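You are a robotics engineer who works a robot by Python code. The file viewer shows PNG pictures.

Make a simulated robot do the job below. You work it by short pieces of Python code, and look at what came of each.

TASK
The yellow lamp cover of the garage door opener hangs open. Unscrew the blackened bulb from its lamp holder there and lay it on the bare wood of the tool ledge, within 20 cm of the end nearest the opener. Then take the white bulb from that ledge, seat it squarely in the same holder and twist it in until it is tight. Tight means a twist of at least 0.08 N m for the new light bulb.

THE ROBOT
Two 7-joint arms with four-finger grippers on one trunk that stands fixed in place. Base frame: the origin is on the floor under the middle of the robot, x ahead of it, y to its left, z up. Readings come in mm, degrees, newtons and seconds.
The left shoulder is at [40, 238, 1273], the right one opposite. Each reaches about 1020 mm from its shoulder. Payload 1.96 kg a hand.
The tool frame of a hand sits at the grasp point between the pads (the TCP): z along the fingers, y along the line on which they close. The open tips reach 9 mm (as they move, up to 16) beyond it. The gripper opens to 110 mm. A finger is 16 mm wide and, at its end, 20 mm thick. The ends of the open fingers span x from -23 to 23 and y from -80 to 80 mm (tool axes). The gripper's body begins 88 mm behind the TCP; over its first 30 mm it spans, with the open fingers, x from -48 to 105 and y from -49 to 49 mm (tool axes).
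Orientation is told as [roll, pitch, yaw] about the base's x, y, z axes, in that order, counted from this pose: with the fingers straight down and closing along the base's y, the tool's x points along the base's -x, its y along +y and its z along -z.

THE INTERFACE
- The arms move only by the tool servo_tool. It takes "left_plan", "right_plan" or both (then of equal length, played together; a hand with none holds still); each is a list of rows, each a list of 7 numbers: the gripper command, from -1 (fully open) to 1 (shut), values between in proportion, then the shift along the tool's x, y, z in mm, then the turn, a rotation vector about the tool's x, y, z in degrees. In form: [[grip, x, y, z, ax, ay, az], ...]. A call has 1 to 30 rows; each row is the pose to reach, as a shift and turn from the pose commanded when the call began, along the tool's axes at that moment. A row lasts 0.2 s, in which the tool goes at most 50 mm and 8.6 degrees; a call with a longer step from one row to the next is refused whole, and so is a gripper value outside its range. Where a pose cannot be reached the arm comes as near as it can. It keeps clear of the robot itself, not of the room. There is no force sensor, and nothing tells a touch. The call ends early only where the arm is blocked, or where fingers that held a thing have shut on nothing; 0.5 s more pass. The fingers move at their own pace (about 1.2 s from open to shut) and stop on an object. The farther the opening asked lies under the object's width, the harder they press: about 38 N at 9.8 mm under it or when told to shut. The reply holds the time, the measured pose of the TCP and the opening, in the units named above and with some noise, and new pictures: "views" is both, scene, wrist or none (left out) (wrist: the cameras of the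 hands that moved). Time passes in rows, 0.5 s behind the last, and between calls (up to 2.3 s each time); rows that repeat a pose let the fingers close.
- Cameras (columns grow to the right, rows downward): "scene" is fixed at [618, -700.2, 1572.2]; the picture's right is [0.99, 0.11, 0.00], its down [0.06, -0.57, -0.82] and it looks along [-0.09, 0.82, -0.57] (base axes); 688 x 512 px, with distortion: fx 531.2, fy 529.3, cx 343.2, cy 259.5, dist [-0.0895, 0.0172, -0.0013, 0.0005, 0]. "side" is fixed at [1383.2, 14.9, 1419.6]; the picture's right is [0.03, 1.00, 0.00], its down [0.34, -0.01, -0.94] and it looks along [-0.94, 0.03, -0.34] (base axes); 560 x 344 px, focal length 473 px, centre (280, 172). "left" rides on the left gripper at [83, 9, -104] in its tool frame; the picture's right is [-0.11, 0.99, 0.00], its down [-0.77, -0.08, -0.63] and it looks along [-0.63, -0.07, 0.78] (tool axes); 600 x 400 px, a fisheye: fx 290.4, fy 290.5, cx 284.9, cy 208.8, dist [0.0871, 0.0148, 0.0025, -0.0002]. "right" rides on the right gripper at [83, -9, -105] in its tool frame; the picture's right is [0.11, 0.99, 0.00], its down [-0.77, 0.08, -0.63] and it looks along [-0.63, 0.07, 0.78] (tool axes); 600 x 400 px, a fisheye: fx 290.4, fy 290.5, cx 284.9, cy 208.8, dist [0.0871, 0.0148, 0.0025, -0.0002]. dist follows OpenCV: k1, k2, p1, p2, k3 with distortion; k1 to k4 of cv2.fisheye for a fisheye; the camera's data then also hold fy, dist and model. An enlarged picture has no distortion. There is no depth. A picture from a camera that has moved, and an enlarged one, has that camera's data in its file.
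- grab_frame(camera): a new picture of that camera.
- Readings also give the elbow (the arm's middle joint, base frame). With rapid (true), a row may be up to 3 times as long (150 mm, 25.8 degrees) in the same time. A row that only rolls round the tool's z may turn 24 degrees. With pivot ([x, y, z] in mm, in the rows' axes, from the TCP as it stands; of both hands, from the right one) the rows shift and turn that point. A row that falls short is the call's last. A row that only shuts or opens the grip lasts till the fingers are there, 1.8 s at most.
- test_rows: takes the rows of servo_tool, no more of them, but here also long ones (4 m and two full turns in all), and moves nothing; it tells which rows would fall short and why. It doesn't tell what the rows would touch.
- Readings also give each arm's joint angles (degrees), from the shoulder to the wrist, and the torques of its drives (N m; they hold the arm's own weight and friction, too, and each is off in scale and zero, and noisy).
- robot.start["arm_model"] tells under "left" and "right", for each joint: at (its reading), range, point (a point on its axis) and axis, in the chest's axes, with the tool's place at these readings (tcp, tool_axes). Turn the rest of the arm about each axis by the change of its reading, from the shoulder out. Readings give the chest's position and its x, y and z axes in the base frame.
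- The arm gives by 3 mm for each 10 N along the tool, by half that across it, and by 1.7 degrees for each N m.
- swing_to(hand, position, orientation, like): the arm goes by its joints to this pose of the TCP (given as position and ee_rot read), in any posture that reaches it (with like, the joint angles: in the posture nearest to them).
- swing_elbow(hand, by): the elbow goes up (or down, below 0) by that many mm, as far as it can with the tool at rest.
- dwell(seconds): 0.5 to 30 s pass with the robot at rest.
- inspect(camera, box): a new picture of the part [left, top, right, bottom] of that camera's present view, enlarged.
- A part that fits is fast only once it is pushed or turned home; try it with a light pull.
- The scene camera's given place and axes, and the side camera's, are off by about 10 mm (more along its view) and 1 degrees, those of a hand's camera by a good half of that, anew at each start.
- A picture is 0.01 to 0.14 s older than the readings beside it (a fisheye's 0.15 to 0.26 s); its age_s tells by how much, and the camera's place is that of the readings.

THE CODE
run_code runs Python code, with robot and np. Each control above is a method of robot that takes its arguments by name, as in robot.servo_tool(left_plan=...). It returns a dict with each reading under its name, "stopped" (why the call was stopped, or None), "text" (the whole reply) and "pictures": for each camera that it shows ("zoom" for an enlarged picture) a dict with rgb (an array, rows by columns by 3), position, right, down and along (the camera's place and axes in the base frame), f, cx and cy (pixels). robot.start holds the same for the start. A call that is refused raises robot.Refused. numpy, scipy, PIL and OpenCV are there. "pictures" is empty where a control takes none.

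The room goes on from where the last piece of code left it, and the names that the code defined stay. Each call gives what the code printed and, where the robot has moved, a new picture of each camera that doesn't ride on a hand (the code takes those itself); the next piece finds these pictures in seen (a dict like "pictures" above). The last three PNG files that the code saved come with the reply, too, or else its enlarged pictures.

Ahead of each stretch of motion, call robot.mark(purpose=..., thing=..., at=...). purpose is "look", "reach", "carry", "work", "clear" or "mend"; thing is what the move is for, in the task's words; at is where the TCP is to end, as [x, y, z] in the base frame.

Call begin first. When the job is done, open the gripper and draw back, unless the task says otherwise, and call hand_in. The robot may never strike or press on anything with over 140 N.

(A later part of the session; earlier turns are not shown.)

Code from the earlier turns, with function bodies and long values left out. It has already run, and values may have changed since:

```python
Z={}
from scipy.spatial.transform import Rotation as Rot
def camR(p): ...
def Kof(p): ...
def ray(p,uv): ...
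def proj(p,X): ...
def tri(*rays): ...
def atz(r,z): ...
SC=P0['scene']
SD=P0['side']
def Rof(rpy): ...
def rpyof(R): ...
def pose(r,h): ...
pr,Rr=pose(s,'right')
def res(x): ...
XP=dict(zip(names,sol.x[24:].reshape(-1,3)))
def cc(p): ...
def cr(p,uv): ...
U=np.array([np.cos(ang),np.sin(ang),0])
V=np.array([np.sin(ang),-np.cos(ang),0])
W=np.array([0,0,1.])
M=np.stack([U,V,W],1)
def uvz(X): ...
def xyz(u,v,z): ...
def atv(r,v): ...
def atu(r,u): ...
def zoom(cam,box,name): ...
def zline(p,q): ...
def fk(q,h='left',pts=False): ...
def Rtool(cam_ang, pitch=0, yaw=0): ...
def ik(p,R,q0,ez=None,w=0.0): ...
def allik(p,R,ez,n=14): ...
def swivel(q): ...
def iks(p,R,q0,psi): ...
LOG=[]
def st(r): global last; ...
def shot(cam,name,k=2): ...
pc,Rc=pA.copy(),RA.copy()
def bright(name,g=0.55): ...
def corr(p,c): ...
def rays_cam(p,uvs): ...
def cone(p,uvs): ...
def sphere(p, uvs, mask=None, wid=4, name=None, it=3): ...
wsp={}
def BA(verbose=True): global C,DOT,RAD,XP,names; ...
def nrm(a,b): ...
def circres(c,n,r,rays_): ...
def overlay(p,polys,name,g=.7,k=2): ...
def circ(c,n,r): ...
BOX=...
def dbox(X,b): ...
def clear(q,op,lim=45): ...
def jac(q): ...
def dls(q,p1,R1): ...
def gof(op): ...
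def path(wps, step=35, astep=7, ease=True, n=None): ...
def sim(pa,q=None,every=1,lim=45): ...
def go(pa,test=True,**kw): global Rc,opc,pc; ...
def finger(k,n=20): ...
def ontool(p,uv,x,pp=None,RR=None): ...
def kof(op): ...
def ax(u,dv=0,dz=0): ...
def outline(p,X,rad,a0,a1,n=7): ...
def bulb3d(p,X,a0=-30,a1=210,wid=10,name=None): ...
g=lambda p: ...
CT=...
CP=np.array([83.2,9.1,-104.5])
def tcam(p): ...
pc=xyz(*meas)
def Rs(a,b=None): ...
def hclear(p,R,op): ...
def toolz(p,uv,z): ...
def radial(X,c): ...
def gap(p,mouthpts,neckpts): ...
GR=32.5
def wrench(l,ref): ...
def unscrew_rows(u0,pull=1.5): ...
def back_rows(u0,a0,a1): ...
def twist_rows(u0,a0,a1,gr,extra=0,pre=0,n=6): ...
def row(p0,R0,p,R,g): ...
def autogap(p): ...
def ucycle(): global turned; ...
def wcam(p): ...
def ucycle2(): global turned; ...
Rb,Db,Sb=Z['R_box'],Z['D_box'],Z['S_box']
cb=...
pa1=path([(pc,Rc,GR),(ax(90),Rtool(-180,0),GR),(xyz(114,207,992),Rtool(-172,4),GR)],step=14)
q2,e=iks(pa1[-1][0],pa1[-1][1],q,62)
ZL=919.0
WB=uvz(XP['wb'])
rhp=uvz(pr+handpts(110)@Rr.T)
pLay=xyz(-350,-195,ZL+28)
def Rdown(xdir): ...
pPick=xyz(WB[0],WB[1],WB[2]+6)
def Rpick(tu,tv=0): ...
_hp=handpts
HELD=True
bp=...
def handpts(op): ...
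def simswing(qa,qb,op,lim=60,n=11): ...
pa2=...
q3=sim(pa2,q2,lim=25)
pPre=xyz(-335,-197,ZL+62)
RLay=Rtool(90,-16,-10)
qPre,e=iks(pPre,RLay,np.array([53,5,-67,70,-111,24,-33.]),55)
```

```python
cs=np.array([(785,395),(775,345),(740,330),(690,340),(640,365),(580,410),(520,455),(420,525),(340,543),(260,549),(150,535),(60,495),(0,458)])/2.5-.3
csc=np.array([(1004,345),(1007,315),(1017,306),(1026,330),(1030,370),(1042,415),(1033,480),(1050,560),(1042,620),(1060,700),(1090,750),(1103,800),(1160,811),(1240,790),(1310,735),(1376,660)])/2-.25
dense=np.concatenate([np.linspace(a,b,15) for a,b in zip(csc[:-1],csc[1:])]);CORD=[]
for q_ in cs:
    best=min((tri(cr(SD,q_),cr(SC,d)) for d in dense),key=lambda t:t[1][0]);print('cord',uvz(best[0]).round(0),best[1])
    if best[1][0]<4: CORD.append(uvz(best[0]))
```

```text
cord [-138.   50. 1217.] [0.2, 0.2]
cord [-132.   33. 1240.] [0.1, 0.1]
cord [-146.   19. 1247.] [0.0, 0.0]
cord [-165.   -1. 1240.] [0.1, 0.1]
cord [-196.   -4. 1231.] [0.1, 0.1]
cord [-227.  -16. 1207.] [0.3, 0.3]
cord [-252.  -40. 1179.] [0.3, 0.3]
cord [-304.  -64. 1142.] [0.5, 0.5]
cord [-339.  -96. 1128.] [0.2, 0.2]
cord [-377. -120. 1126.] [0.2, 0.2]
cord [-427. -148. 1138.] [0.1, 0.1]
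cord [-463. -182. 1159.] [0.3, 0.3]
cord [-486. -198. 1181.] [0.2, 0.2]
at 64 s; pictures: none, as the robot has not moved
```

```python
BOX.pop('cord');CORD=np.array(CORD);CD=np.concatenate([np.linspace(a,b,6) for a,b in zip(CORD[:-1],CORD[1:])])
_cl=clear
def clear(q,op,lim=45):
    out=_cl(q,op,lim);p,R,P,A=fk(q,pts=True)
    for k,X,r_ in(('hand',p+handpts(op)[::1]@R.T,8),('wrist',P[5][None],65)):
        d=np.linalg.norm(uvz(X)[:,None]-CD[None],axis=2).min()-r_
        if d<lim: out[k+'-cord']=int(d)
    return out
Rt=Rtool
pa2=path([pa1[-1],(xyz(116,140,990),Rt(-158,4),GR),(xyz(114,70,997),Rt(-140,4),GR),(xyz(100,-10,1040),Rt(-118,0,-3),GR),(xyz(35,-125,1065),Rt(-80,-10,-8),GR),(xyz(-90,-200,1045),Rt(-20,-18,-10),GR),(xyz(-215,-205,1012),Rt(45,-18,-10),GR),(pPre,RLay,GR)],step=36,astep=8)
print(len(pa2));q3=sim(pa2,q2,lim=45)
```

```text
36
0 [115. 196. 991.] [ 45.  41. -39.  51. -45.  71. 138.] psi 62 ez 1045 {'fore-rail': 19, 'wrist-rail': 31, 'hand-rail': 20, 'hand-w3': 12, 'hand-l3': 8, 'hand-w4': 26, 'hand-l4': 23}
1 [116. 171. 990.] [ 40.  44. -37.  59. -44.  65. 136.] psi 63 ez 1033 {'fore-rail': 27, 'wrist-rail': 23, 'hand-rail': 17, 'hand-w3': 10, 'hand-l3': 10, 'hand-l4': 43}
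2 [116. 137. 990.] [ 34.  45. -34.  69. -43.  59. 132.] psi 63 ez 1021 {'fore-rail': 35, 'fore-post': 32, 'wrist-rail': 22, 'elb-post': 37, 'upper-post': 43, 'hand-rail': 10, 'hand-w2': 28, 'hand-l2': 28, 'hand-w3': 19, 'hand-l3': 19}
3 [115. 106. 992.] [ 29.  47. -31.  77. -43.  53. 128.] psi 63 ez 1011 {'fore-rail': 40, 'fore-railing': 43, 'fore-post': 22, 'wrist-rail': 21, 'elb-post': 27, 'upper-post': 34, 'hand-rail': 11, 'hand-w2': 7, 'hand-l2': 7, 'hand-w3': 36, 'hand-l3': 36}
4 [114.  76. 996.] [ 25.  48. -29.  84. -44.  48. 123.] psi 63 ez 1004 {'fore-railing': 37, 'fore-post': 17, 'fore-endrail': 41, 'wrist-rail': 24, 'elb-railing': 41, 'elb-post': 20, 'elb-endrail': 38, 'upper-post': 29, 'upper-endrail': 45, 'hand-rail': 21, 'hand-w2': 17, 'hand-l2': 11}
5 [ 112.   47. 1006.] [ 22.  49. -28.  91. -45.  44. 120.] psi 64 ez 1004 {'fore-railing': 38, 'fore-post': 18, 'fore-endrail': 40, 'wrist-rail': 30, 'elb-railing': 41, 'elb-post': 20, 'elb-endrail': 36, 'upper-post': 34, 'hand-rail': 35, 'hand-opener': 43, 'hand-w1': 35, 'hand-w2': 39, 'hand-l2': 32}
6 [ 107.   18. 1025.] [ 21.  51. -28.  98. -48.  39. 120.] psi 65 ez 1013 {'fore-post': 29, 'wrist-rail': 36, 'elb-post': 30, 'hand-opener': 38, 'hand-w1': 38}
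7 [ 100.   -8. 1039.] [ 22.  53. -29. 104. -51.  35. 120.] psi 67 ez 1025 {'fore-post': 44, 'elb-post': 44, 'hand-opener': 32}
8 [  92.  -34. 1047.] [ 23.  55. -32. 109. -56.  32. 120.] psi 69 ez 1036 {'hand-opener': 40}
9 [  80.  -60. 1054.] [ 26.  56. -37. 113. -61.  28. 121.] psi 71 ez 1049 {}
10 [  67.  -84. 1059.] [ 30.  58. -43. 117. -68.  24. 124.] psi 73 ez 1064 {}
11 [  52. -105. 1063.] [ 36.  58. -50. 120. -77.  20. 129.] psi 76 ez 1081 {}
12 [  37. -123. 1065.] [ 42.  58. -57. 122. -89.  18. 136.] psi 78 ez 1095 {}
13 [  23. -137. 1065.] [  46.   57.  -62.  123. -101.   18.  141.] psi 79 ez 1100 {}
14 [   8. -150. 1063.] [  48.   55.  -63.  124. -113.   21.  144.] psi 78 ez 1097 {}
15 [  -9. -163. 1061.] [  49.   52.  -64.  125. -121.   24.  143.] psi 76 ez 1090 {}
16 [ -25. -174. 1058.] [  50.   50.  -66.  125. -128.   27.  140.] psi 75 ez 1086 {}
17 [ -42. -184. 1055.] [  52.   47.  -68.  124. -133.   29.  137.] psi 74 ez 1083 {}
18 [ -58. -192. 1052.] [  54.   45.  -70.  124. -137.   30.  133.] psi 74 ez 1084 {}
19 [ -75. -197. 1048.] [  56.   43.  -72.  122. -140.   30.  129.] psi 75 ez 1086 {}
20 [ -91. -200. 1045.] [  58.   41.  -75.  121. -143.   30.  124.] psi 76 ez 1092 {}
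21 [-106. -201. 1042.] [  60.   39.  -78.  119. -145.   29.  120.] psi 77 ez 1099 {'hand-hanger': 44}
22 [-120. -202. 1038.] [  62.   37.  -80.  117. -147.   28.  115.] psi 78 ez 1106 {'hand-hanger': 44}
23 [-135. -203. 1034.] [  64.   36.  -83.  115. -149.   27.  111.] psi 80 ez 1112 {'hand-hanger': 44}
24 [-149. -204. 1030.] [  66.   34.  -85.  113. -152.   25.  107.] psi 81 ez 1119 {}
25 [-163. -204. 1026.] [  68.   32.  -88.  111. -154.   24.  104.] psi 83 ez 1124 {}
26 [-178. -205. 1022.] [  69.   30.  -90.  109. -157.   22.  100.] psi 84 ez 1130 {}
27 [-194. -205. 1018.] [  70.   28.  -92.  106. -160.   21.   97.] psi 85 ez 1134 {}
28 [-211. -205. 1013.] [  71.   26.  -93.  103. -163.   19.   93.] psi 87 ez 1138 {}
29 [-229. -205. 1008.] [  72.   24.  -95.  100. -166.   18.   90.] psi 88 ez 1141 {}
30 [-248. -204. 1003.] [  73.   21.  -96.   97. -169.   16.   87.] psi 89 ez 1143 {}
31 [-268. -203.  998.] [  73.   19.  -97.   93. -172.   14.   84.] psi 89 ez 1144 {'hand-ledge': 42, 'hand-flap': 35}
32 [-290. -201.  993.] [  73.   16.  -98.   88. -175.   11.   81.] psi 90 ez 1144 {'hand-ledge': 39, 'hand-lip': 42, 'hand-carton': 33, 'hand-flap': 30}
33 [-312. -199.  987.] [  73.   13.  -99.   83. -178.    9.   78.] psi 90 ez 1142 {'hand-ledge': 37, 'hand-lip': 37, 'hand-carton': 29, 'hand-flap': 29}
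34 [-328. -198.  983.] [  73.   11.  -99.   79. -180.    7.   76.] psi 91 ez 1141 {'hand-ledge': 35, 'hand-lip': 34, 'hand-carton': 29, 'hand-flap': 30}
35 [-335. -197.  981.] [  73.   10.  -99.   77. -181.    6.   75.] psi 90 ez 1140 {'hand-ledge': 35, 'hand-lip': 33, 'hand-carton': 29, 'hand-flap': 31}
at 64 s; pictures: none, as the robot has not moved
```

```python
def swingmin(qa,qb,op,lim=60,n=21):
    mn={}
    for t in np.linspace(0,1,n):
        for k,v in clear(qa+(qb-qa)*t,op,lim).items(): mn[k]=min(mn.get(k,99),v)
    return mn
def simq(pa,q):
    for p,R,op in pa: q=dls(q,p,R)
    return q
pPre=xyz(-335,-199,ZL+70);qPre,e=iks(pPre,RLay,qPre,60);print(qPre)
for end in[(20,-170,1075,-75,-10,-8),(0,-200,1085,-65,-10,-8),(-30,-200,1075,-50,-12,-10),(30,-200,1100,-75,-15,-8)]:
    pa2=path([pa1[-1],(xyz(116,140,990),Rt(-158,4),GR),(xyz(114,70,997),Rt(-140,4),GR),(xyz(103,-10,1040),Rt(-118,0,-3),GR),(xyz(*end[:3]),Rt(*end[3:]),GR)],step=36,astep=8)
    q3=simq(pa2,q2);print(end,len(pa2),q3.round(),swingmin(q3,qPre,35))
```

```text
[  56.747    8.333  -70.558   78.431 -122.656   24.802  -15.293]
(20, -170, 1075, -75, -10, -8) 15 [  45.   56.  -62.  129. -124.   18.  165.] {'hand-opener': 17, 'hand-hanger': -13, 'wrist-hanger': 35, 'hand-lip': 24, 'hand-ledge': 38, 'fore-hanger': 55, 'hand-railing': 59, 'hand-carton': 27, 'hand-flap': 29}
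(0, -200, 1085, -65, -10, -8) 16 [  45.   52.  -61.  132. -140.   25.  167.] {'hand-hanger': 6, 'hand-opener': 41, 'wrist-hanger': 46, 'hand-lip': 30, 'hand-ledge': 41, 'hand-flap': 29, 'hand-carton': 27}
(-30, -200, 1075, -50, -12, -10) 18 [  46.   47.  -60.  128. -133.   29.  142.] {'hand-hanger': 13, 'hand-opener': 48, 'wrist-hanger': 47, 'hand-ledge': 42, 'hand-lip': 33, 'hand-flap': 29, 'hand-carton': 27}
(30, -200, 1100, -75, -15, -8) 15 [  52.   58.  -65.  136. -138.   29.  179.] {'hand-opener': 33, 'hand-hanger': -2, 'wrist-hanger': 40, 'hand-lip': 31, 'fore-hanger': 58, 'hand-ledge': 43, 'hand-carton': 27, 'hand-flap': 29}
at 64 s; pictures: none, as the robot has not moved
```

```python
for end in[(-60,-220,1065,-38,-14,-14),(-90,-225,1060,-25,-16,-14),(-60,-235,1070,-45,-14,-20),(-100,-235,1060,-40,-14,-20)]:
    pa2=path([pa1[-1],(xyz(116,140,990),Rt(-158,4),GR),(xyz(114,70,997),Rt(-140,4),GR),(xyz(103,-10,1040),Rt(-118,0,-3),GR),(xyz(*end[:3]),Rt(*end[3:]),GR)],step=38,astep=8)
    q=q2;mn={};qq=[]
    for i,w in enumerate(pa2):
        q=dls(q,w[0],w[1]);qq.append(q)
        if i>5:
            for k,v in clear(q,35,60).items(): mn[k]=min(mn.get(k,99),v)
    print(end,len(pa2),q.round(),np.array(qq).max(0).round(),mn,'|',swingmin(q,qPre,35))
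```

```text
(-60, -220, 1065, -38, -14, -14) 20 [  48.   42.  -62.  125. -129.   32.  124.] [ 48.  56. -28. 125. -43.  71. 138.] {'fore-railing': 51, 'fore-post': 31, 'fore-endrail': 53, 'wrist-rail': 36, 'elb-railing': 52, 'elb-post': 32, 'elb-endrail': 47, 'upper-post': 50, 'hand-rail': 45, 'hand-opener': 35, 'hand-w1': 39, 'hand-l2': 59, 'hand-railing': 57} | {'hand-hanger': 29, 'wrist-hanger': 53, 'hand-ledge': 42, 'hand-lip': 37, 'hand-flap': 29, 'hand-carton': 27}
(-90, -225, 1060, -25, -16, -14) 21 [  51.   38.  -65.  122. -133.   35.  114.] [ 51.  56. -28. 124. -43.  70. 138.] {'fore-railing': 55, 'fore-post': 35, 'fore-endrail': 57, 'wrist-rail': 39, 'elb-railing': 56, 'elb-post': 35, 'elb-endrail': 51, 'upper-post': 54, 'hand-rail': 48, 'hand-opener': 35, 'hand-w1': 42, 'hand-railing': 56} | {'hand-hanger': 40, 'hand-flap': 29, 'wrist-hanger': 58, 'hand-ledge': 43, 'hand-carton': 27, 'hand-lip': 39}
(-60, -235, 1070, -45, -14, -20) 19 [  49.   42.  -63.  124. -115.   33.  118.] [ 49.  55. -28. 124. -43.  71. 138.] {'fore-railing': 53, 'fore-post': 32, 'fore-endrail': 55, 'wrist-rail': 37, 'elb-railing': 54, 'elb-post': 33, 'elb-endrail': 49, 'upper-post': 52, 'hand-rail': 48, 'hand-opener': 35, 'hand-w1': 40, 'hand-railing': 58} | {'hand-hanger': 31, 'wrist-hanger': 50, 'hand-flap': 29, 'hand-ledge': 43, 'hand-lip': 38, 'hand-carton': 27}
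(-100, -235, 1060, -40, -14, -20) 20 [  51.   37.  -65.  119. -117.   32.  113.] [ 51.  55. -28. 121. -43.  71. 138.] {'fore-railing': 52, 'fore-post': 31, 'fore-endrail': 53, 'wrist-rail': 35, 'elb-railing': 52, 'elb-post': 32, 'elb-endrail': 48, 'upper-post': 50, 'hand-rail': 45, 'hand-opener': 35, 'hand-w1': 39, 'hand-l2': 58, 'hand-railing': 55} | {'hand-hanger': 38, 'wrist-hanger': 55, 'hand-flap': 28, 'hand-ledge': 42, 'hand-carton': 27, 'hand-lip': 39}
at 64 s; pictures: none, as the robot has not moved
```

```python
def pathmin(pa,q=None,lim=30):
    q=np.array(last['left_joint angles']) if q is None else q;mn={}
    for w in pa:
        q=dls(q,w[0],w[1])
        for k,v in clear(q,w[2],lim).items(): mn[k]=min(mn.get(k,99),v)
    return q,mn
robot.mark(purpose='carry',thing='blackened bulb',at=xyz(-348,-199,ZL+28).tolist())
pa1=path([(pc,Rc,GR),(ax(90),Rtool(-180,0),GR),(xyz(114,207,992),Rtool(-172,4),GR)],step=14)
r=go(pa1)
r=robot.swing_elbow(hand='left',by=42);st(r)
zoom('left',[230,75,330,175],'empty1');bright('empty1');pE1,RE1=pc.copy(),Rc.copy()
pa2=path([pa1[-1],(xyz(116,140,990),Rt(-158,4),GR),(xyz(114,70,997),Rt(-140,4),GR),(xyz(103,-10,1040),Rt(-118,0,-3),GR),(xyz(-90,-225,1060),Rt(-25,-16,-14),GR)],step=38,astep=8)
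q3,mn=pathmin(pa2);print(mn)
assert min(mn.values())>=6
r=go(pa2);assert r and not r['stopped']
mn=swingmin(np.array(last['left_joint angles']),qPre,35);print(mn);assert min(mn.values())>=20
r=robot.swing_to(hand='left',position=pPre.tolist(),orientation=rpyof(RLay).tolist(),like=qPre.tolist());st(r);pc,Rc=pPre.copy(),RLay.copy()
shot('left','LG');shot('right','RG');
```

```text
t 65.9 stop None uvz [114.6 206.2 990.8] z [-0.998 -0.002  0.067] x [-0.007 -0.99  -0.137] open 33.9
  q [ 41.5  32.2 -12.   46.6 -77.4  83.  145.4] psi 35.2 elbow [ 442. -119. 1012.] tau [28.13, 10.49, 7.33, 9.04, 1.6, 0.48, -0.01]
t 67.1 stop None uvz [114.6 206.1 991.3] z [-0.998 -0.001  0.067] x [-0.009 -0.991 -0.136] open 33.9
  q [ 46.3  40.4 -39.4  46.9 -46.7  73.6 139.3] psi 61.3 elbow [ 480. -102. 1048.] tau [27.38, 10.29, 10.21, 6.64, 1.49, 0.59, -0.04]
{'fore-rail': 20, 'hand-rail': 10, 'hand-w3': 11, 'hand-l3': 8, 'hand-w4': 27, 'hand-l4': 24, 'wrist-rail': 21, 'fore-post': 13, 'hand-w2': 6, 'hand-l2': 6, 'elb-post': 16, 'upper-post': 26}
t 71.8 stop None uvz [ -89.7 -225.8 1059.7] z [-0.933 -0.234 -0.274] x [-0.11   0.908 -0.404] open 33.9
  q [  49.5   37.9  -63.4  122.7 -133.    36.4  112.2] psi 66.0 elbow [ 451.  -97. 1046.] tau [22.18, 3.43, 12.64, 5.67, 0.02, -1.33, 0.0]
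{'hand-hanger': 41, 'hand-flap': 29, 'wrist-hanger': 59, 'hand-ledge': 43, 'hand-carton': 27, 'hand-lip': 39}
t 75.1 stop None uvz [-334.8 -199.5  988.5] z [-0.947 -0.162 -0.277] x [-0.273 -0.048  0.961] open 34.6
  q [  56.8    8.4  -70.7   78.8 -124.2   24.9  -13.6] psi 60.1 elbow [ 226. -148. 1040.] tau [30.38, -4.81, 12.94, 7.13, 0.32, -1.32, 0.05]
at 75 s; pictures: scene, side, empty1.png, LG.png, RG.png
```

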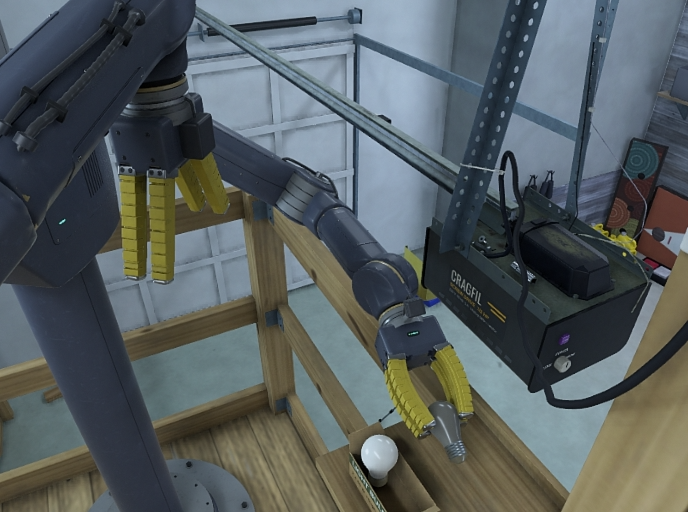

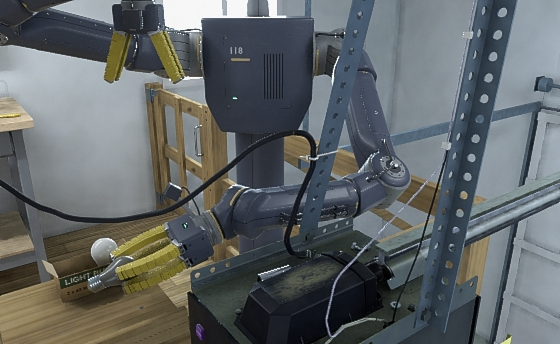

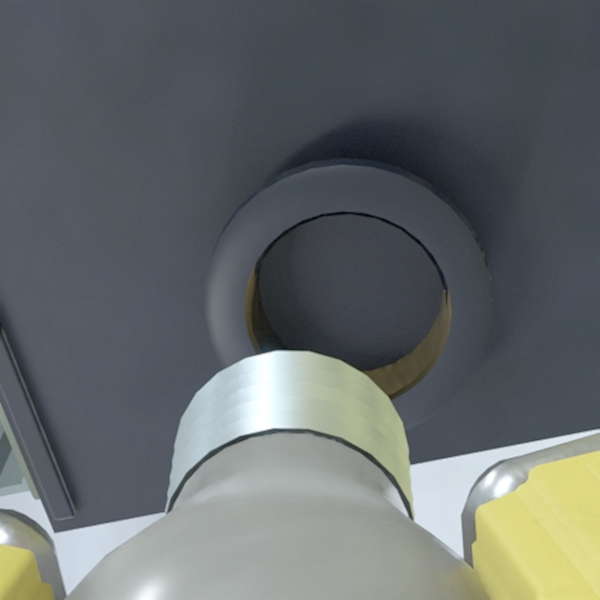

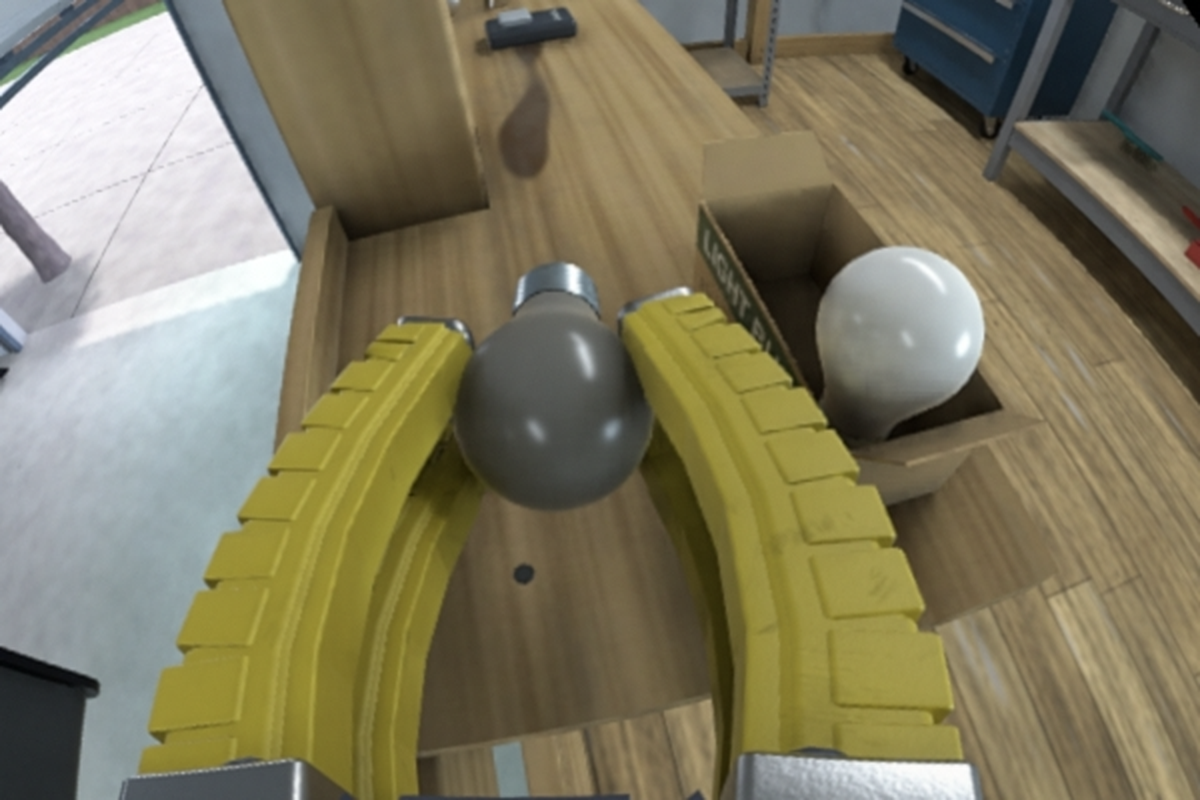

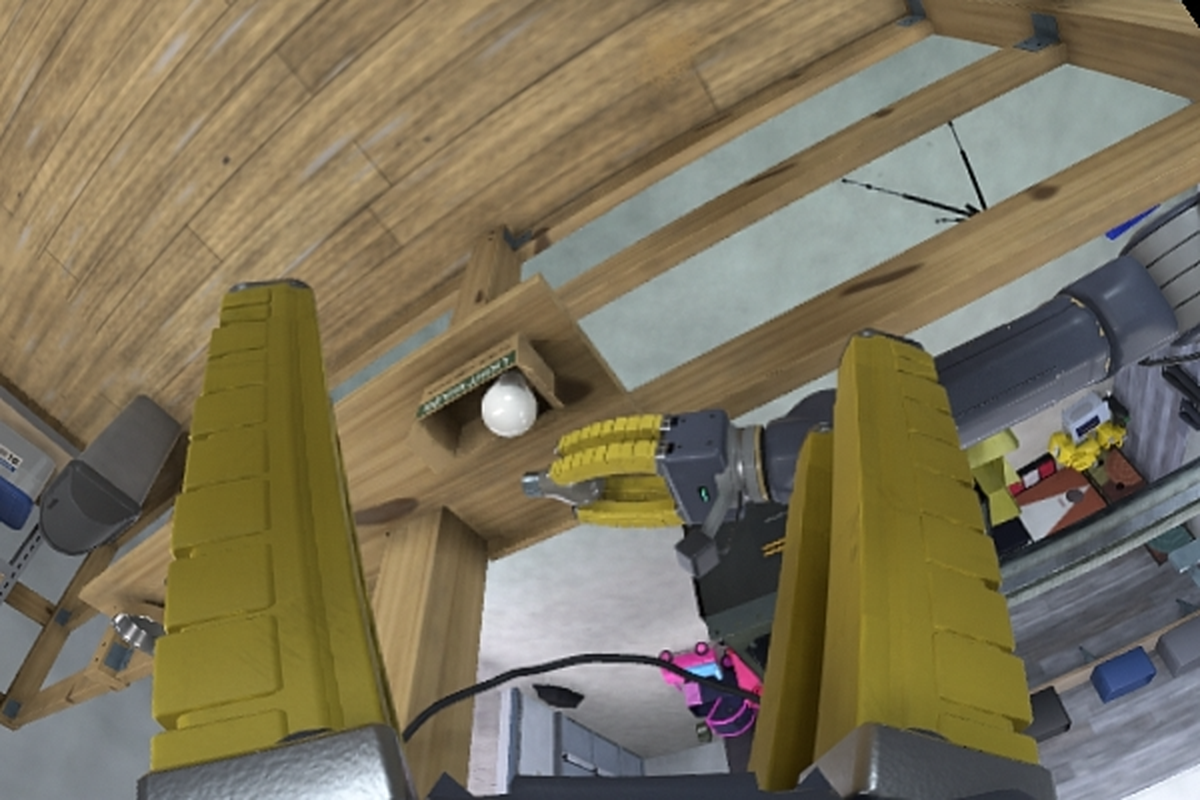

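```python
pG,RG=pose(last,'left');pG=(pG+pc)/2;RG=Rc.copy()
def fixcam(p,pp,RR):
    p['position']=pp+RR@CP;p['right'],p['down'],p['along']=(RR@CT).T;return p
fixcam(zoom('left',[240,60,540,310],'LG_w'),pG,RG);bright('LG_w',.75)
zoom('side',[75,215,195,305],'DG');bright('DG',.75)
zoom('scene',[385,380,495,475],'SG');bright('SG',.75)
```

```text
at 75 s; pictures: LG_w.png, DG.png, SG.png
```

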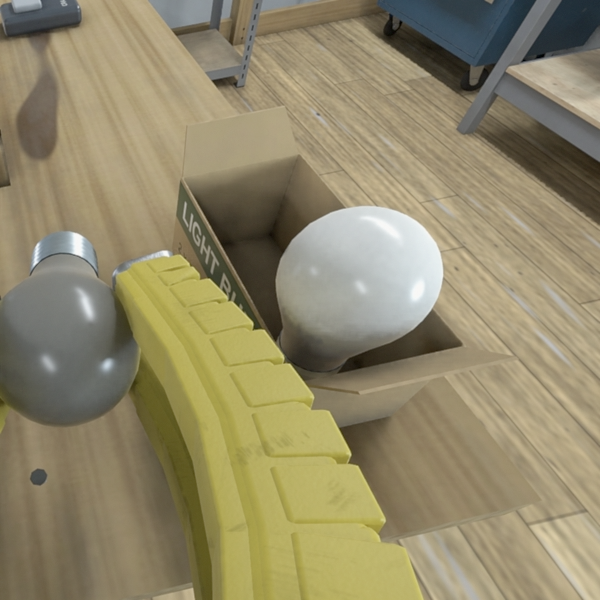

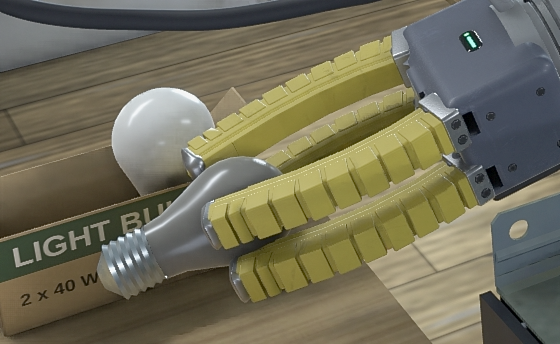

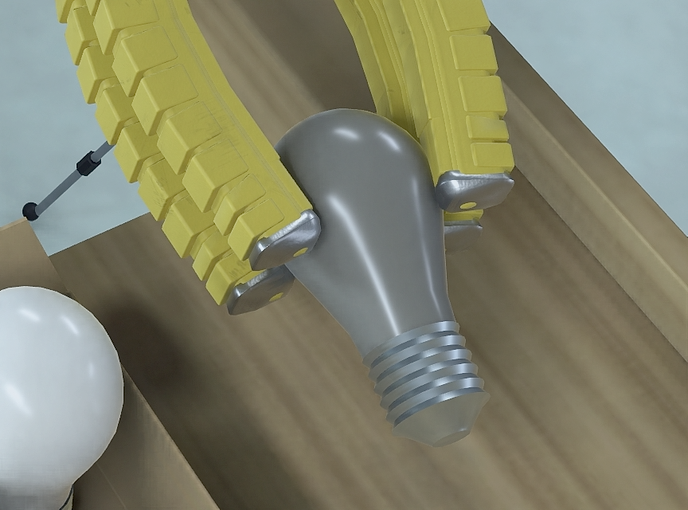

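```python
Gw=Z['LG_w']
for k,q_ in {'nail':(38.5,477),'rimF2':(181,179),'rimN2':(300,155),'flapN':(515,356),'flapF':(357,393),'flap2F':(188,125)}.items():
    t=tri(*[cr(*a) for a in cb[k]+[(Gw,q_)]]);t2=tri(cr(Gw,q_),*[cr(*a) for a in cb[k] if a[0] is Db]);print(k,uvz(t[0]).round(1),t[1],uvz(t2[0]).round(1),t2[1])
c,a,n,sd=sphere(Gw,[(282,255),(310,222),(370,206),(425,228),(443,268),(430,308)]);o,d=cr(Gw,c);print(uvz(o+d*RAD/np.sin(a)),n,sd)
t=tri((o,d),*[cr(v[0],v[1]) for v in wsp.values()]);print(uvz(t[0]),t[1])
t=tri(cr(Z['DG'],(103,281)),cr(Z['SG'],(451,437)));print('tip in tool',RG.T@(t[0]-pG),t[1])
t=tri(cr(Z['DG'],(187,167)),cr(Z['SG'],(301,249)));print('dot in tool',RG.T@(t[0]-pG),t[1])
print([ontool(Z['SG'],q_,x,pG,RG) for q_,x in[((301,249),14.9),((275,297),-14.9),((468,206),14.9),((318,238),14.9),((438,207),14.9),((513,183),20),((253,268),15)]])
```

```text
nail [-321.5 -179.   920.1] [1.6, 1.2, 1.2, 3.2] [-322.7 -178.1  920.9] [2.0, 2.0]
rimF2 [-426.5 -271.7  969.4] [1.0, 1.1, 0.5, 2.0] [-426.5 -271.1  970.2] [1.5, 1.5]
rimN2 [-425.3 -328.3  970.1] [0.7, 0.5, 1.0] [-425.6 -328.2  970.4] [0.7, 0.7]
flapN [-298.4 -321.1  986.2] [0.8, 0.4, 1.6, 2.3] [-299.3 -317.5  988.3] [0.5, 0.5]
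flapF [-298.8 -275.   986. ] [0.8, 0.9, 1.2, 2.2] [-299.5 -273.   987.4] [1.2, 1.2]
flap2F [-440.9 -277.2  985.9] [1.3, 1.6, 0.8, 2.5] [-441.3 -277.8  985.9] [2.0, 2.0]
[-341.44  -299.181  982.275] 59 0.1396763130320963
[-339.855 -299.172  982.452] [1.3, 0.9, 1.0]
tip in tool [-1.947  0.16  62.362] [0.2, 0.2]
dot in tool [17.61  24.745 14.001] [0.3, 0.3]
[array([14.9  , 23.746, 13.41 ]), array([-14.9  ,  24.766,  14.089]), array([ 14.9  , -22.47 ,  14.287]), array([14.9  , 18.422, 11.91 ]), array([ 14.9  , -14.82 ,  12.499]), array([ 20.   , -34.233,  13.36 ]), array([15.   , 37.456, 14.772])]
at 75 s; pictures: none, as the robot has not moved
```

```python
ZL=920.;pLay=xyz(-349,-198,ZL+27.3)
pa=path([(pc,Rc,GR),(pLay,RLay,GR)],step=11)
q_,mn=pathmin(pa);print(q_,mn)
r=go(pa)
robot.mark(purpose='clear',thing='blackened bulb',at=pLay.tolist())
r=go([(pLay,RLay,o) for o in(39,43,48,60)],test=False)
shot('left','LH');zoom('side',[75,235,195,325],'DH');bright('DH',.75)
zoom('scene',[385,400,495,495],'SH_');bright('SH_',.75)
```

```text
[  56.757    6.116  -74.876   71.039 -110.286   17.883  -24.128] {'hand-carton': 26, 'hand-flap': 28, 'hand-ledge': 1, 'hand-lip': 16, 'hand-railing': 27}
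t 76.7 stop None uvz [-348.3 -198.   947.4] z [-0.947 -0.162 -0.277] x [-0.273 -0.046  0.961] open 34.6
  q [  56.3    6.1  -74.1   71.4 -112.7   18.6  -22.7] psi 62.2 elbow [ 212. -159. 1033.] tau [29.57, -4.8, 11.95, 6.13, 0.23, -1.29, -0.09]
t 78.1 stop None uvz [-349.2 -196.6  948.2] z [-0.947 -0.167 -0.276] x [-0.271 -0.048  0.961] open 60.1
  q [  56.7    6.1  -74.7   71.  -110.    18.1  -24.7] psi 62.9 elbow [ 213. -158. 1035.] tau [29.99, -4.58, 11.9, 6.45, 0.31, -1.21, 0.01]
at 78 s; pictures: scene, side, LH.png, DH.png, SH_.png
```

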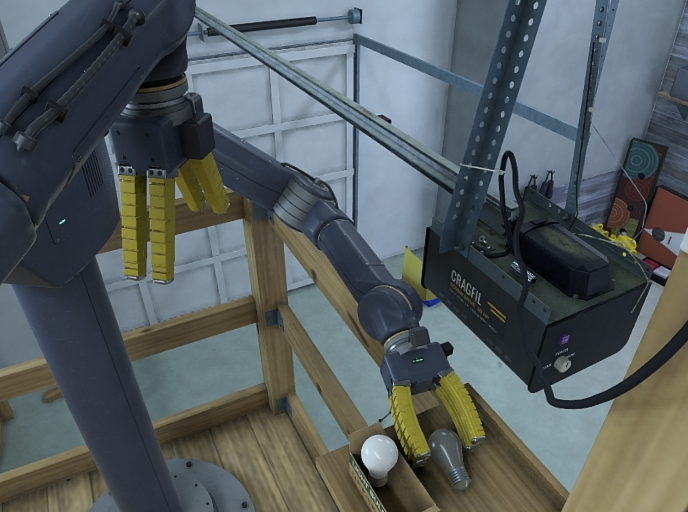

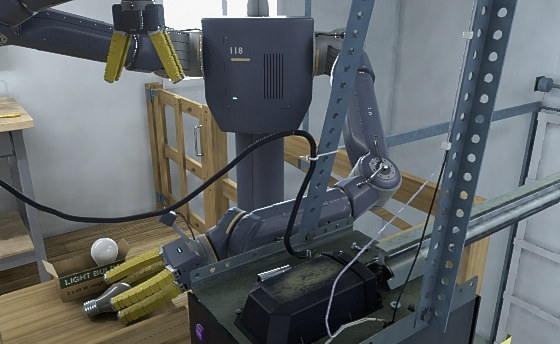

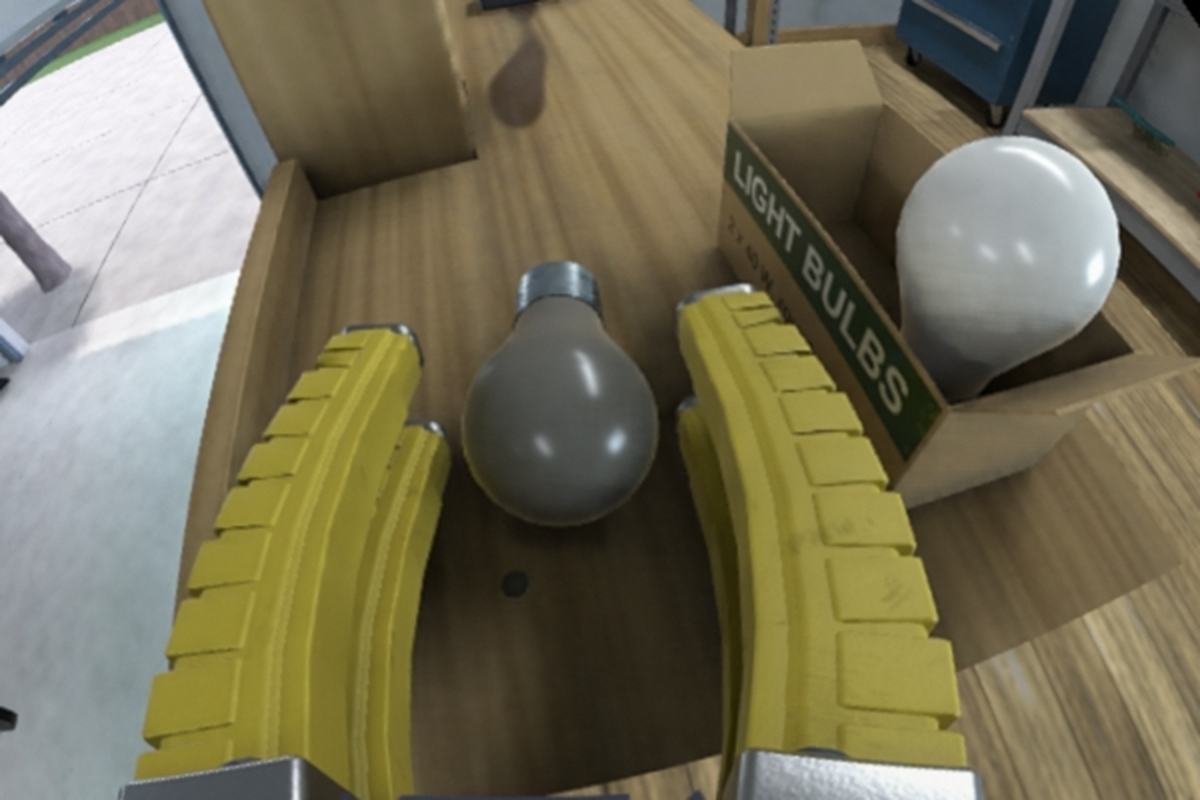

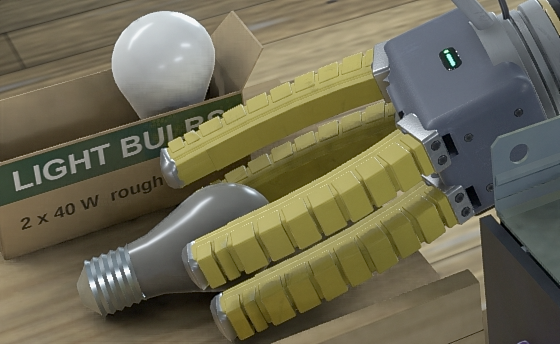

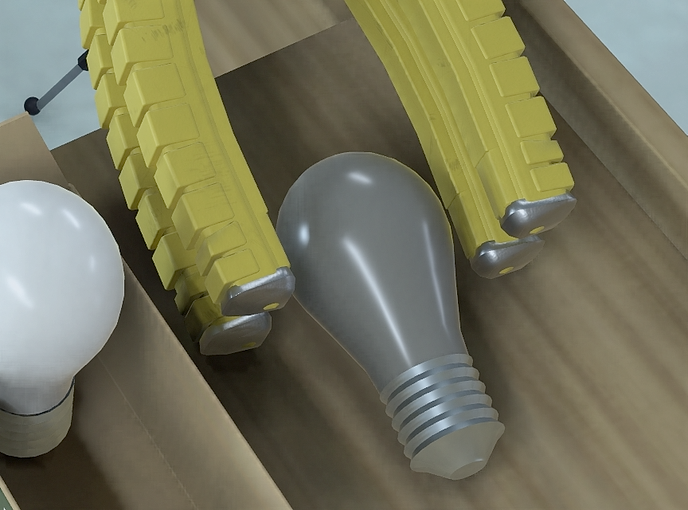

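```python
HELD=False
pH=np.mean([l['left_position'] for l in LOG[-2:]],0)
fixcam(zoom('left',[420,50,600,230],'LH_w'),pH,Rc)
Xw,n,sd=bulb3d(Z['LH_w'],xyz(-340.3,-299.2,982.4),a0=-150,a1=30,name='LH_w.png');print(uvz(Xw),n,sd)
WB=np.array([-340.2,-299.2,982.4])
BOX['carton']=([-427,-329,919],[-312,-269,970.3]);BOX['wbulb']=(WB-24,WB+24);BOX['obulb']=([-415,-222,919],[-324,-172,968])
RPick=Rpick(5.5);pPrePick=xyz(*WB)+W*62
qPP,e=iks(pPrePick,RPick,np.array([85,-20,-90,44,-127,104,155.]),85);print(qPP,e)
for end in[(-340,-200,1010),(-330,-215,1030),(-325,-235,1050)]:
    pa=path([(pc,Rc,60),(xyz(-343,-198,990),RLay,60),(xyz(*end),Rt(85,-24,-12),56)],step=22)
    q3,mn=pathmin(pa);print(end,q3.round(),mn,swingmin(q3,qPP,56))
```

```text
[-346.102 -306.828  979.956] 60 0.7910139226566306
[  87.98   -21.699  -86.131   47.114 -128.796  104.923  159.614] 2.4720778590281385e-13
(-340, -200, 1010) [  63.    8.  -73.   78. -123.   36.  -10.] {'hand-ledge': 7, 'hand-lip': 16, 'hand-carton': 20, 'hand-flap': 24, 'hand-wbulb': 26, 'hand-obulb': -1} {'hand-ledge': 26, 'hand-lip': 52, 'hand-carton': -8, 'hand-flap': 0, 'hand-wbulb': -22, 'hand-obulb': -19, 'hand-cord': 19, 'wrist-rhand': 58}
(-330, -215, 1030) [  63.    8.  -71.   83. -129.   39.   -5.] {'hand-ledge': 7, 'hand-lip': 16, 'hand-carton': 20, 'hand-flap': 21, 'hand-wbulb': 12, 'hand-obulb': -1} {'hand-carton': -6, 'hand-flap': 0, 'hand-wbulb': -22, 'hand-obulb': -6, 'hand-ledge': 37, 'hand-cord': 26, 'wrist-rhand': 58}
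(-325, -235, 1050) [  63.    8.  -70.   88. -135.   43.   -0.] {'hand-ledge': 7, 'hand-lip': 16, 'hand-carton': 20, 'hand-flap': 21, 'hand-wbulb': 9, 'hand-obulb': -1} {'hand-carton': -2, 'hand-flap': 0, 'hand-wbulb': -20, 'hand-obulb': 5, 'hand-ledge': 48, 'hand-cord': 34, 'wrist-rhand': 58}
at 78 s; pictures: LH_w.png
```

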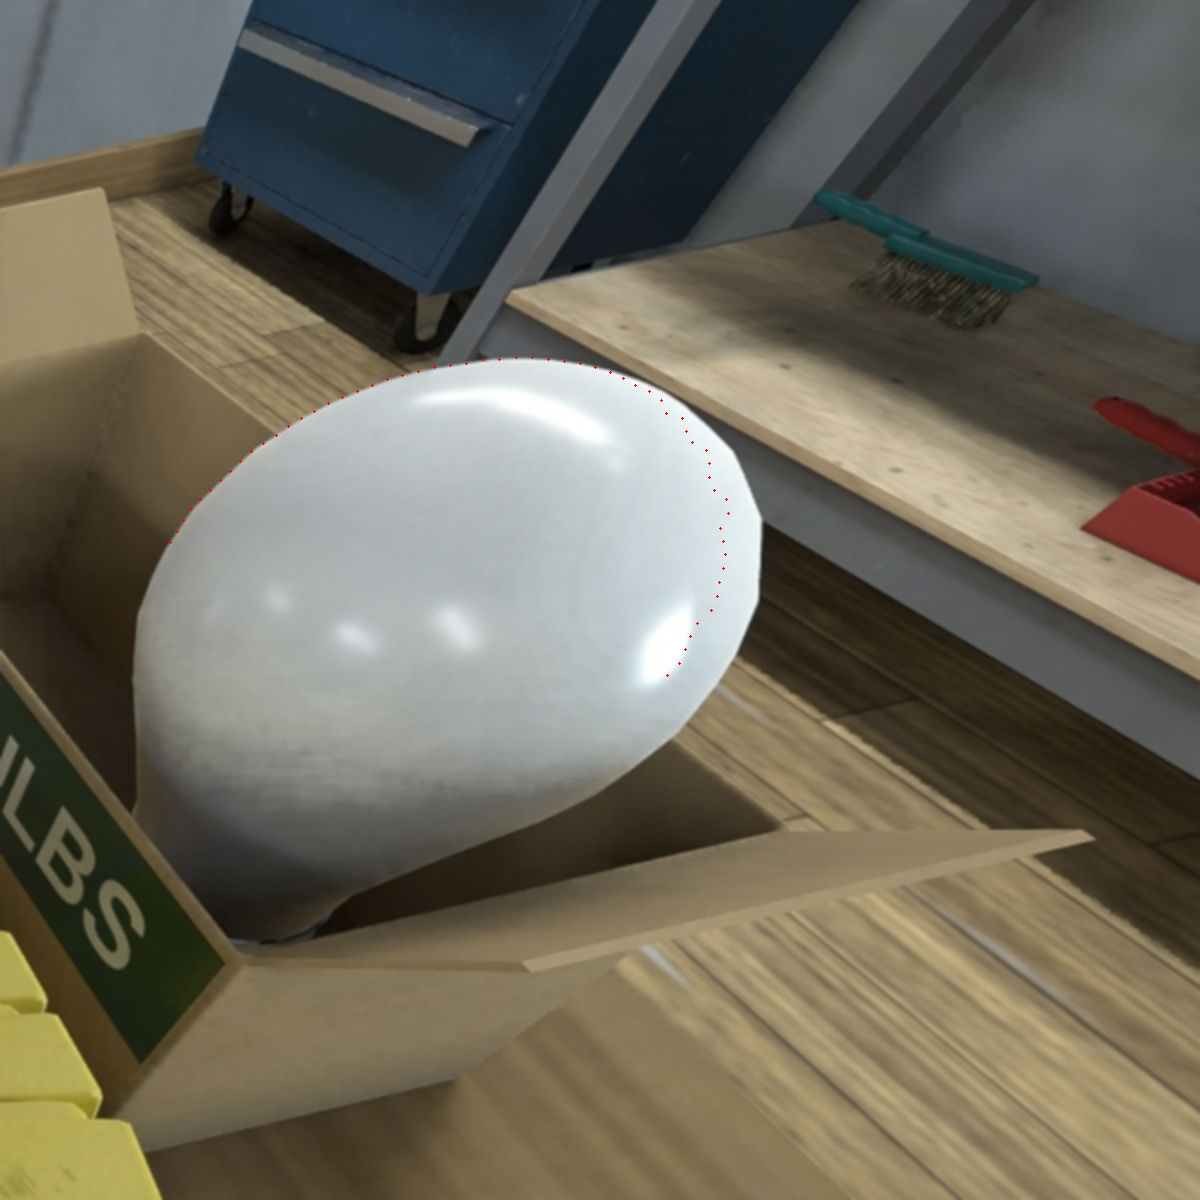

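```python
c2,a,n,sd=sphere(Z['LH_w'],[(85,271),(160,203),(260,178),(335,198),(381,262),(365,330),(335,370)]);o2,d2=cr(Z['LH_w'],c2);print(uvz(o2+d2*RAD/np.sin(a)),n,sd)
t=tri((o,d),(o2,d2),*[cr(v[0],v[1]) for v in wsp.values()]);print(uvz(t[0]),t[1])
print(np.degrees(Rot.from_matrix(Rt(-90,-84.5).T@RPick).magnitude()))
pPrePick=xyz(*WB)+W*55
pa=path([(pc,Rc,60),(xyz(-342,-197,995),Rt(86,-20,-10),60),(xyz(-325,-225,1040),Rt(40,-42,-14),60),(xyz(-330,-275,1052),Rt(-25,-68,-10),56),(pPrePick,RPick,54)],step=22,astep=8)
print(len(pa));q3=sim(pa,lim=35)
print(robot.test_rows(left_plan=[row(pc,Rc,p,R,gof(op)) for p,R,op in pa])['text'])
print(max(np.degrees(Rot.from_matrix(a[1].T@b[1]).magnitude()) for a,b in zip(pa,pa[1:])))
```

```text
[-338.629 -298.448  984.724] 57 0.18784676386816548
[-339.773 -299.441  983.005] [1.4, 0.8, 0.7, 1.1]
7.080828004959788e-15
29
0 [-348. -198.  955.] [  57.    6.  -74.   72. -114.   20.  -21.] psi 63 ez 1039 {'hand-ledge': 8, 'hand-lip': 17, 'hand-carton': 20, 'hand-flap': 25, 'hand-wbulb': 26, 'hand-obulb': 0}
1 [-346. -197.  973.] [  58.    7.  -73.   75. -119.   24.  -16.] psi 62 ez 1046 {'hand-ledge': 25, 'hand-lip': 25, 'hand-carton': 22, 'hand-flap': 25, 'hand-wbulb': 27, 'hand-obulb': 1}
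2 [-343. -197.  992.] [  59.    7.  -72.   77. -124.   29.  -10.] psi 62 ez 1056 {'hand-carton': 22, 'hand-flap': 25, 'hand-wbulb': 28, 'hand-obulb': 1}
3 [-339. -198. 1004.] [  60.    7.  -71.   79. -127.   34.   -5.] psi 61 ez 1063 {'hand-carton': 24, 'hand-flap': 23, 'hand-wbulb': 26, 'hand-obulb': 7}
4 [-336. -201. 1014.] [  62.    7.  -70.   81. -130.   40.    1.] psi 61 ez 1072 {'hand-carton': 30, 'hand-flap': 27, 'hand-wbulb': 21, 'hand-obulb': 12}
5 [-332. -206. 1023.] [  63.    7.  -69.   82. -132.   47.    8.] psi 61 ez 1082 {'hand-flap': 34, 'hand-wbulb': 16, 'hand-obulb': 13}
6 [-329. -211. 1030.] [  64.    6.  -68.   82. -133.   54.   15.] psi 61 ez 1092 {'hand-wbulb': 18, 'hand-obulb': 16}
7 [-326. -218. 1035.] [  66.    5.  -68.   82. -134.   60.   22.] psi 60 ez 1102 {'hand-wbulb': 26, 'hand-obulb': 20}
8 [-325. -223. 1039.] [  67.    4.  -68.   81. -134.   66.   28.] psi 60 ez 1112 {'hand-wbulb': 31, 'hand-obulb': 25}
9 [-325. -228. 1042.] [  68.    2.  -67.   80. -135.   71.   35.] psi 60 ez 1121 {'hand-obulb': 31, 'hand-cord': 34}
10 [-325. -234. 1044.] [  69.    1.  -67.   78. -135.   75.   42.] psi 60 ez 1129 {'hand-cord': 31}
11 [-326. -240. 1046.] [  70.   -1.  -67.   77. -137.   80.   48.] psi 60 ez 1137 {'hand-flap': 34, 'hand-wbulb': 31, 'hand-cord': 32}
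12 [-326. -246. 1047.] [  71.   -2.  -67.   76. -138.   84.   55.] psi 61 ez 1145 {'hand-flap': 26, 'hand-wbulb': 24}
13 [-327. -252. 1049.] [  72.   -4.  -68.   75. -139.   87.   62.] psi 61 ez 1153 {'hand-flap': 23, 'hand-wbulb': 21}
14 [-327. -258. 1050.] [  73.   -5.  -68.   73. -141.   91.   68.] psi 61 ez 1160 {'hand-flap': 26, 'hand-wbulb': 20}
15 [-328. -264. 1051.] [  74.   -7.  -68.   72. -143.   94.   75.] psi 62 ez 1167 {'hand-flap': 28, 'hand-wbulb': 21}
16 [-329. -269. 1052.] [  75.   -8.  -68.   71. -144.   97.   81.] psi 62 ez 1173 {'hand-flap': 30, 'hand-wbulb': 22}
17 [-330. -273. 1052.] [  76.  -10.  -69.   69. -146.  100.   88.] psi 63 ez 1178 {'hand-flap': 30, 'hand-wbulb': 22}
18 [-330. -277. 1052.] [  76.  -11.  -69.   68. -148.  103.   94.] psi 63 ez 1182 {'hand-flap': 31, 'hand-wbulb': 22}
19 [-331. -280. 1052.] [  77.  -13.  -69.   66. -149.  106.  100.] psi 63 ez 1186 {'hand-flap': 32, 'hand-wbulb': 21}
20 [-332. -284. 1051.] [  77.  -14.  -69.   64. -151.  108.  107.] psi 62 ez 1188 {'hand-flap': 33, 'hand-wbulb': 20}
21 [-333. -287. 1050.] [  77.  -15.  -68.   63. -153.  110.  113.] psi 62 ez 1190 {'hand-flap': 33, 'hand-wbulb': 19}
22 [-334. -289. 1049.] [  77.  -17.  -68.   61. -154.  112.  119.] psi 62 ez 1192 {'hand-flap': 33, 'hand-wbulb': 19}
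23 [-335. -292. 1047.] [  77.  -18.  -68.   59. -156.  114.  125.] psi 61 ez 1194 {'hand-flap': 33, 'hand-wbulb': 17}
24 [-336. -294. 1045.] [  77.  -19.  -67.   56. -158.  116.  131.] psi 61 ez 1196 {'hand-flap': 33, 'hand-wbulb': 17}
25 [-338. -296. 1043.] [  77.  -21.  -67.   54. -159.  118.  137.] psi 60 ez 1197 {'hand-flap': 33, 'hand-wbulb': 16}
26 [-339. -298. 1040.] [  77.  -22.  -66.   51. -160.  119.  142.] psi 59 ez 1200 {'hand-flap': 34, 'hand-wbulb': 16}
27 [-340. -299. 1038.] [  78.  -24.  -65.   48. -161.  120.  146.] psi 58 ez 1202 {'hand-flap': 35, 'hand-wbulb': 17}
28 [-340. -299. 1037.] [  78.  -24.  -65.   47. -162.  121.  148.] psi 58 ez 1202 {'hand-flap': 35, 'hand-wbulb': 17}
left hand would fall short: row 27 (row 27: the arm would meet the robot's body; short by 2.0 mm and 247.0 degrees; another posture of the arm reaches the last pose)
9.510300715380133
at 78 s; pictures: scene, side
```

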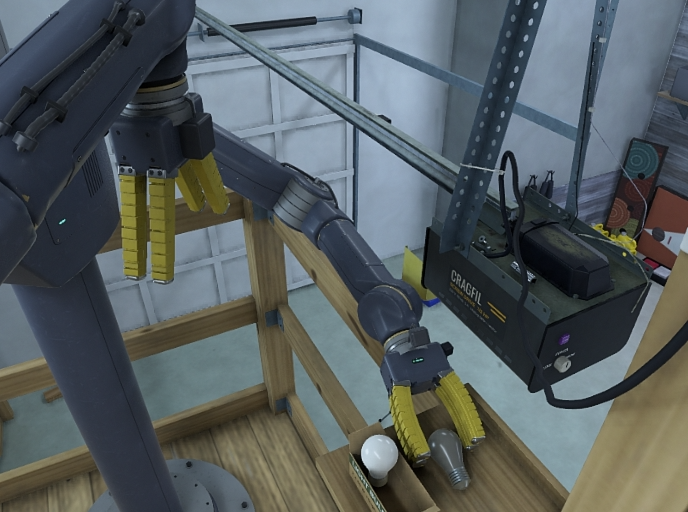

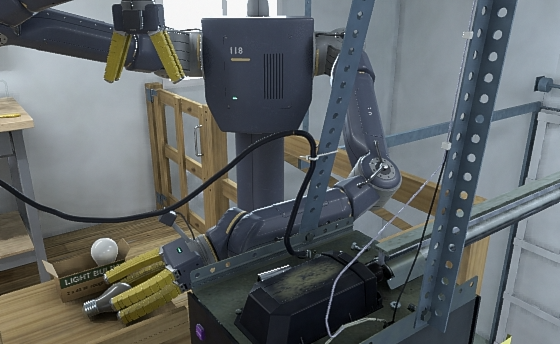

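```python
WB=np.array([-339.8,-299.3,982.8]);TILT=6.5
RPick=Rpick(TILT);pPrePick=xyz(*WB)+W*55+U*3
qPP,e=iks(pPrePick,RPick,qPP,90);print(qPP,e)
pa=path([(pc,Rc,60),(xyz(-344,-198,995),Rt(88,-19,-10),60),(xyz(-325,-228,1058),Rt(50,-46,-14),55)],step=22,astep=7)
q3,mn=pathmin(pa);print(len(pa),q3.round(),mn,swingmin(q3,qPP,55))
print(max(np.degrees(Rot.from_matrix(a[1].T@b[1]).magnitude()) for a,b in zip(pa,pa[1:])))
print(pathmin(path([(pPrePick,RPick,55),(xyz(*WB)-RPick[:,2]*6,RPick,55)],step=15),qPP,80))
```

```text
[  89.33   -20.155  -90.503   50.267 -122.732   99.971  163.745] 3.840836236655706e-12
11 [  72.    3.  -70.   80. -132.   71.   22.] {'hand-ledge': 8, 'hand-lip': 17, 'hand-carton': 20, 'hand-flap': 24, 'hand-wbulb': 21, 'hand-obulb': 0} {'hand-wbulb': -1, 'hand-obulb': 31, 'hand-flap': 7, 'hand-cord': 33, 'hand-carton': 24, 'wrist-rhand': 53}
7.910160603749432
(array([  84.929,  -20.895,  -91.908,   48.322, -124.259,   96.457,  164.313]), {'fore-rhand': 63, 'wrist-rhand': 53, 'hand-carton': 4, 'hand-flap': 5, 'hand-wbulb': 2, 'hand-obulb': 32, 'hand-ledge': 49})
at 78 s; pictures: none, as the robot has not moved
```

```python
pPrePick=xyz(*WB)+W*68+U*4
qPP,e=iks(pPrePick,RPick,qPP,90)
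pa=path([(pc,Rc,60),(xyz(-344,-198,995),Rt(88,-19,-10),60),(xyz(-322,-240,1078),Rt(35,-54,-14),55)],step=22,astep=7)
q3,mn=pathmin(pa,lim=45);ms=swingmin(q3,qPP,55);print(len(pa),q3.round(),mn,ms)
assert min(ms.values())>=15 and mn.get('hand-cord',99)>20
robot.mark(purpose='reach',thing='white bulb',at=(xyz(*WB)+W*6).tolist())
r=go(pa);assert r and not r['stopped']
ms=swingmin(np.array(last['left_joint angles']),qPP,55);print(ms);assert min(ms.values())>=12
r=robot.swing_to(hand='left',position=pPrePick.tolist(),orientation=rpyof(RPick).tolist(),like=qPP.tolist());st(r);pc,Rc=pPrePick.copy(),RPick.copy()
shot('left','LI');zoom('side',[45,185,175,325],'DI');bright('DI',.75)
zoom('scene',[335,385,495,512],'SI');bright('SI',.75)
```

```text
13 [  76.   -1.  -69.   77. -135.   84.   34.] {'hand-railing': 35, 'hand-ledge': 8, 'hand-lip': 17, 'hand-carton': 20, 'hand-flap': 24, 'hand-wbulb': 23, 'hand-obulb': 0} {'hand-wbulb': 19, 'hand-flap': 30, 'hand-cord': 45, 'hand-carton': 49, 'hand-obulb': 59, 'wrist-rhand': 53}
t 81.2 stop None uvz [-321.  -241.  1078.2] z [-0.573 -0.146 -0.806] x [-0.648  0.683  0.337] open 56.0
  q [  75.4   -0.7  -68.9   77.7 -135.4   83.8   33.5] psi 64.4 elbow [ 135. -141. 1174.] tau [32.16, -3.65, 13.22, 3.78, 0.2, -0.76, 0.05]
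{'hand-wbulb': 19, 'hand-flap': 30, 'hand-cord': 46, 'hand-carton': 49, 'hand-obulb': 60, 'wrist-rhand': 53}
t 84.7 stop None uvz [-335.5 -298.4 1051.2] z [-0.111  0.002 -0.994] x [ 0.994 -0.002 -0.111] open 56.0
  q [  90.4  -20.   -89.9   50.6 -122.9  101.4  163.3] psi 90.2 elbow [  30. -245. 1277.] tau [31.18, -1.4, 10.59, 0.16, 0.19, -0.11, -0.11]
at 85 s; pictures: scene, side, LI.png, DI.png, SI.png
```

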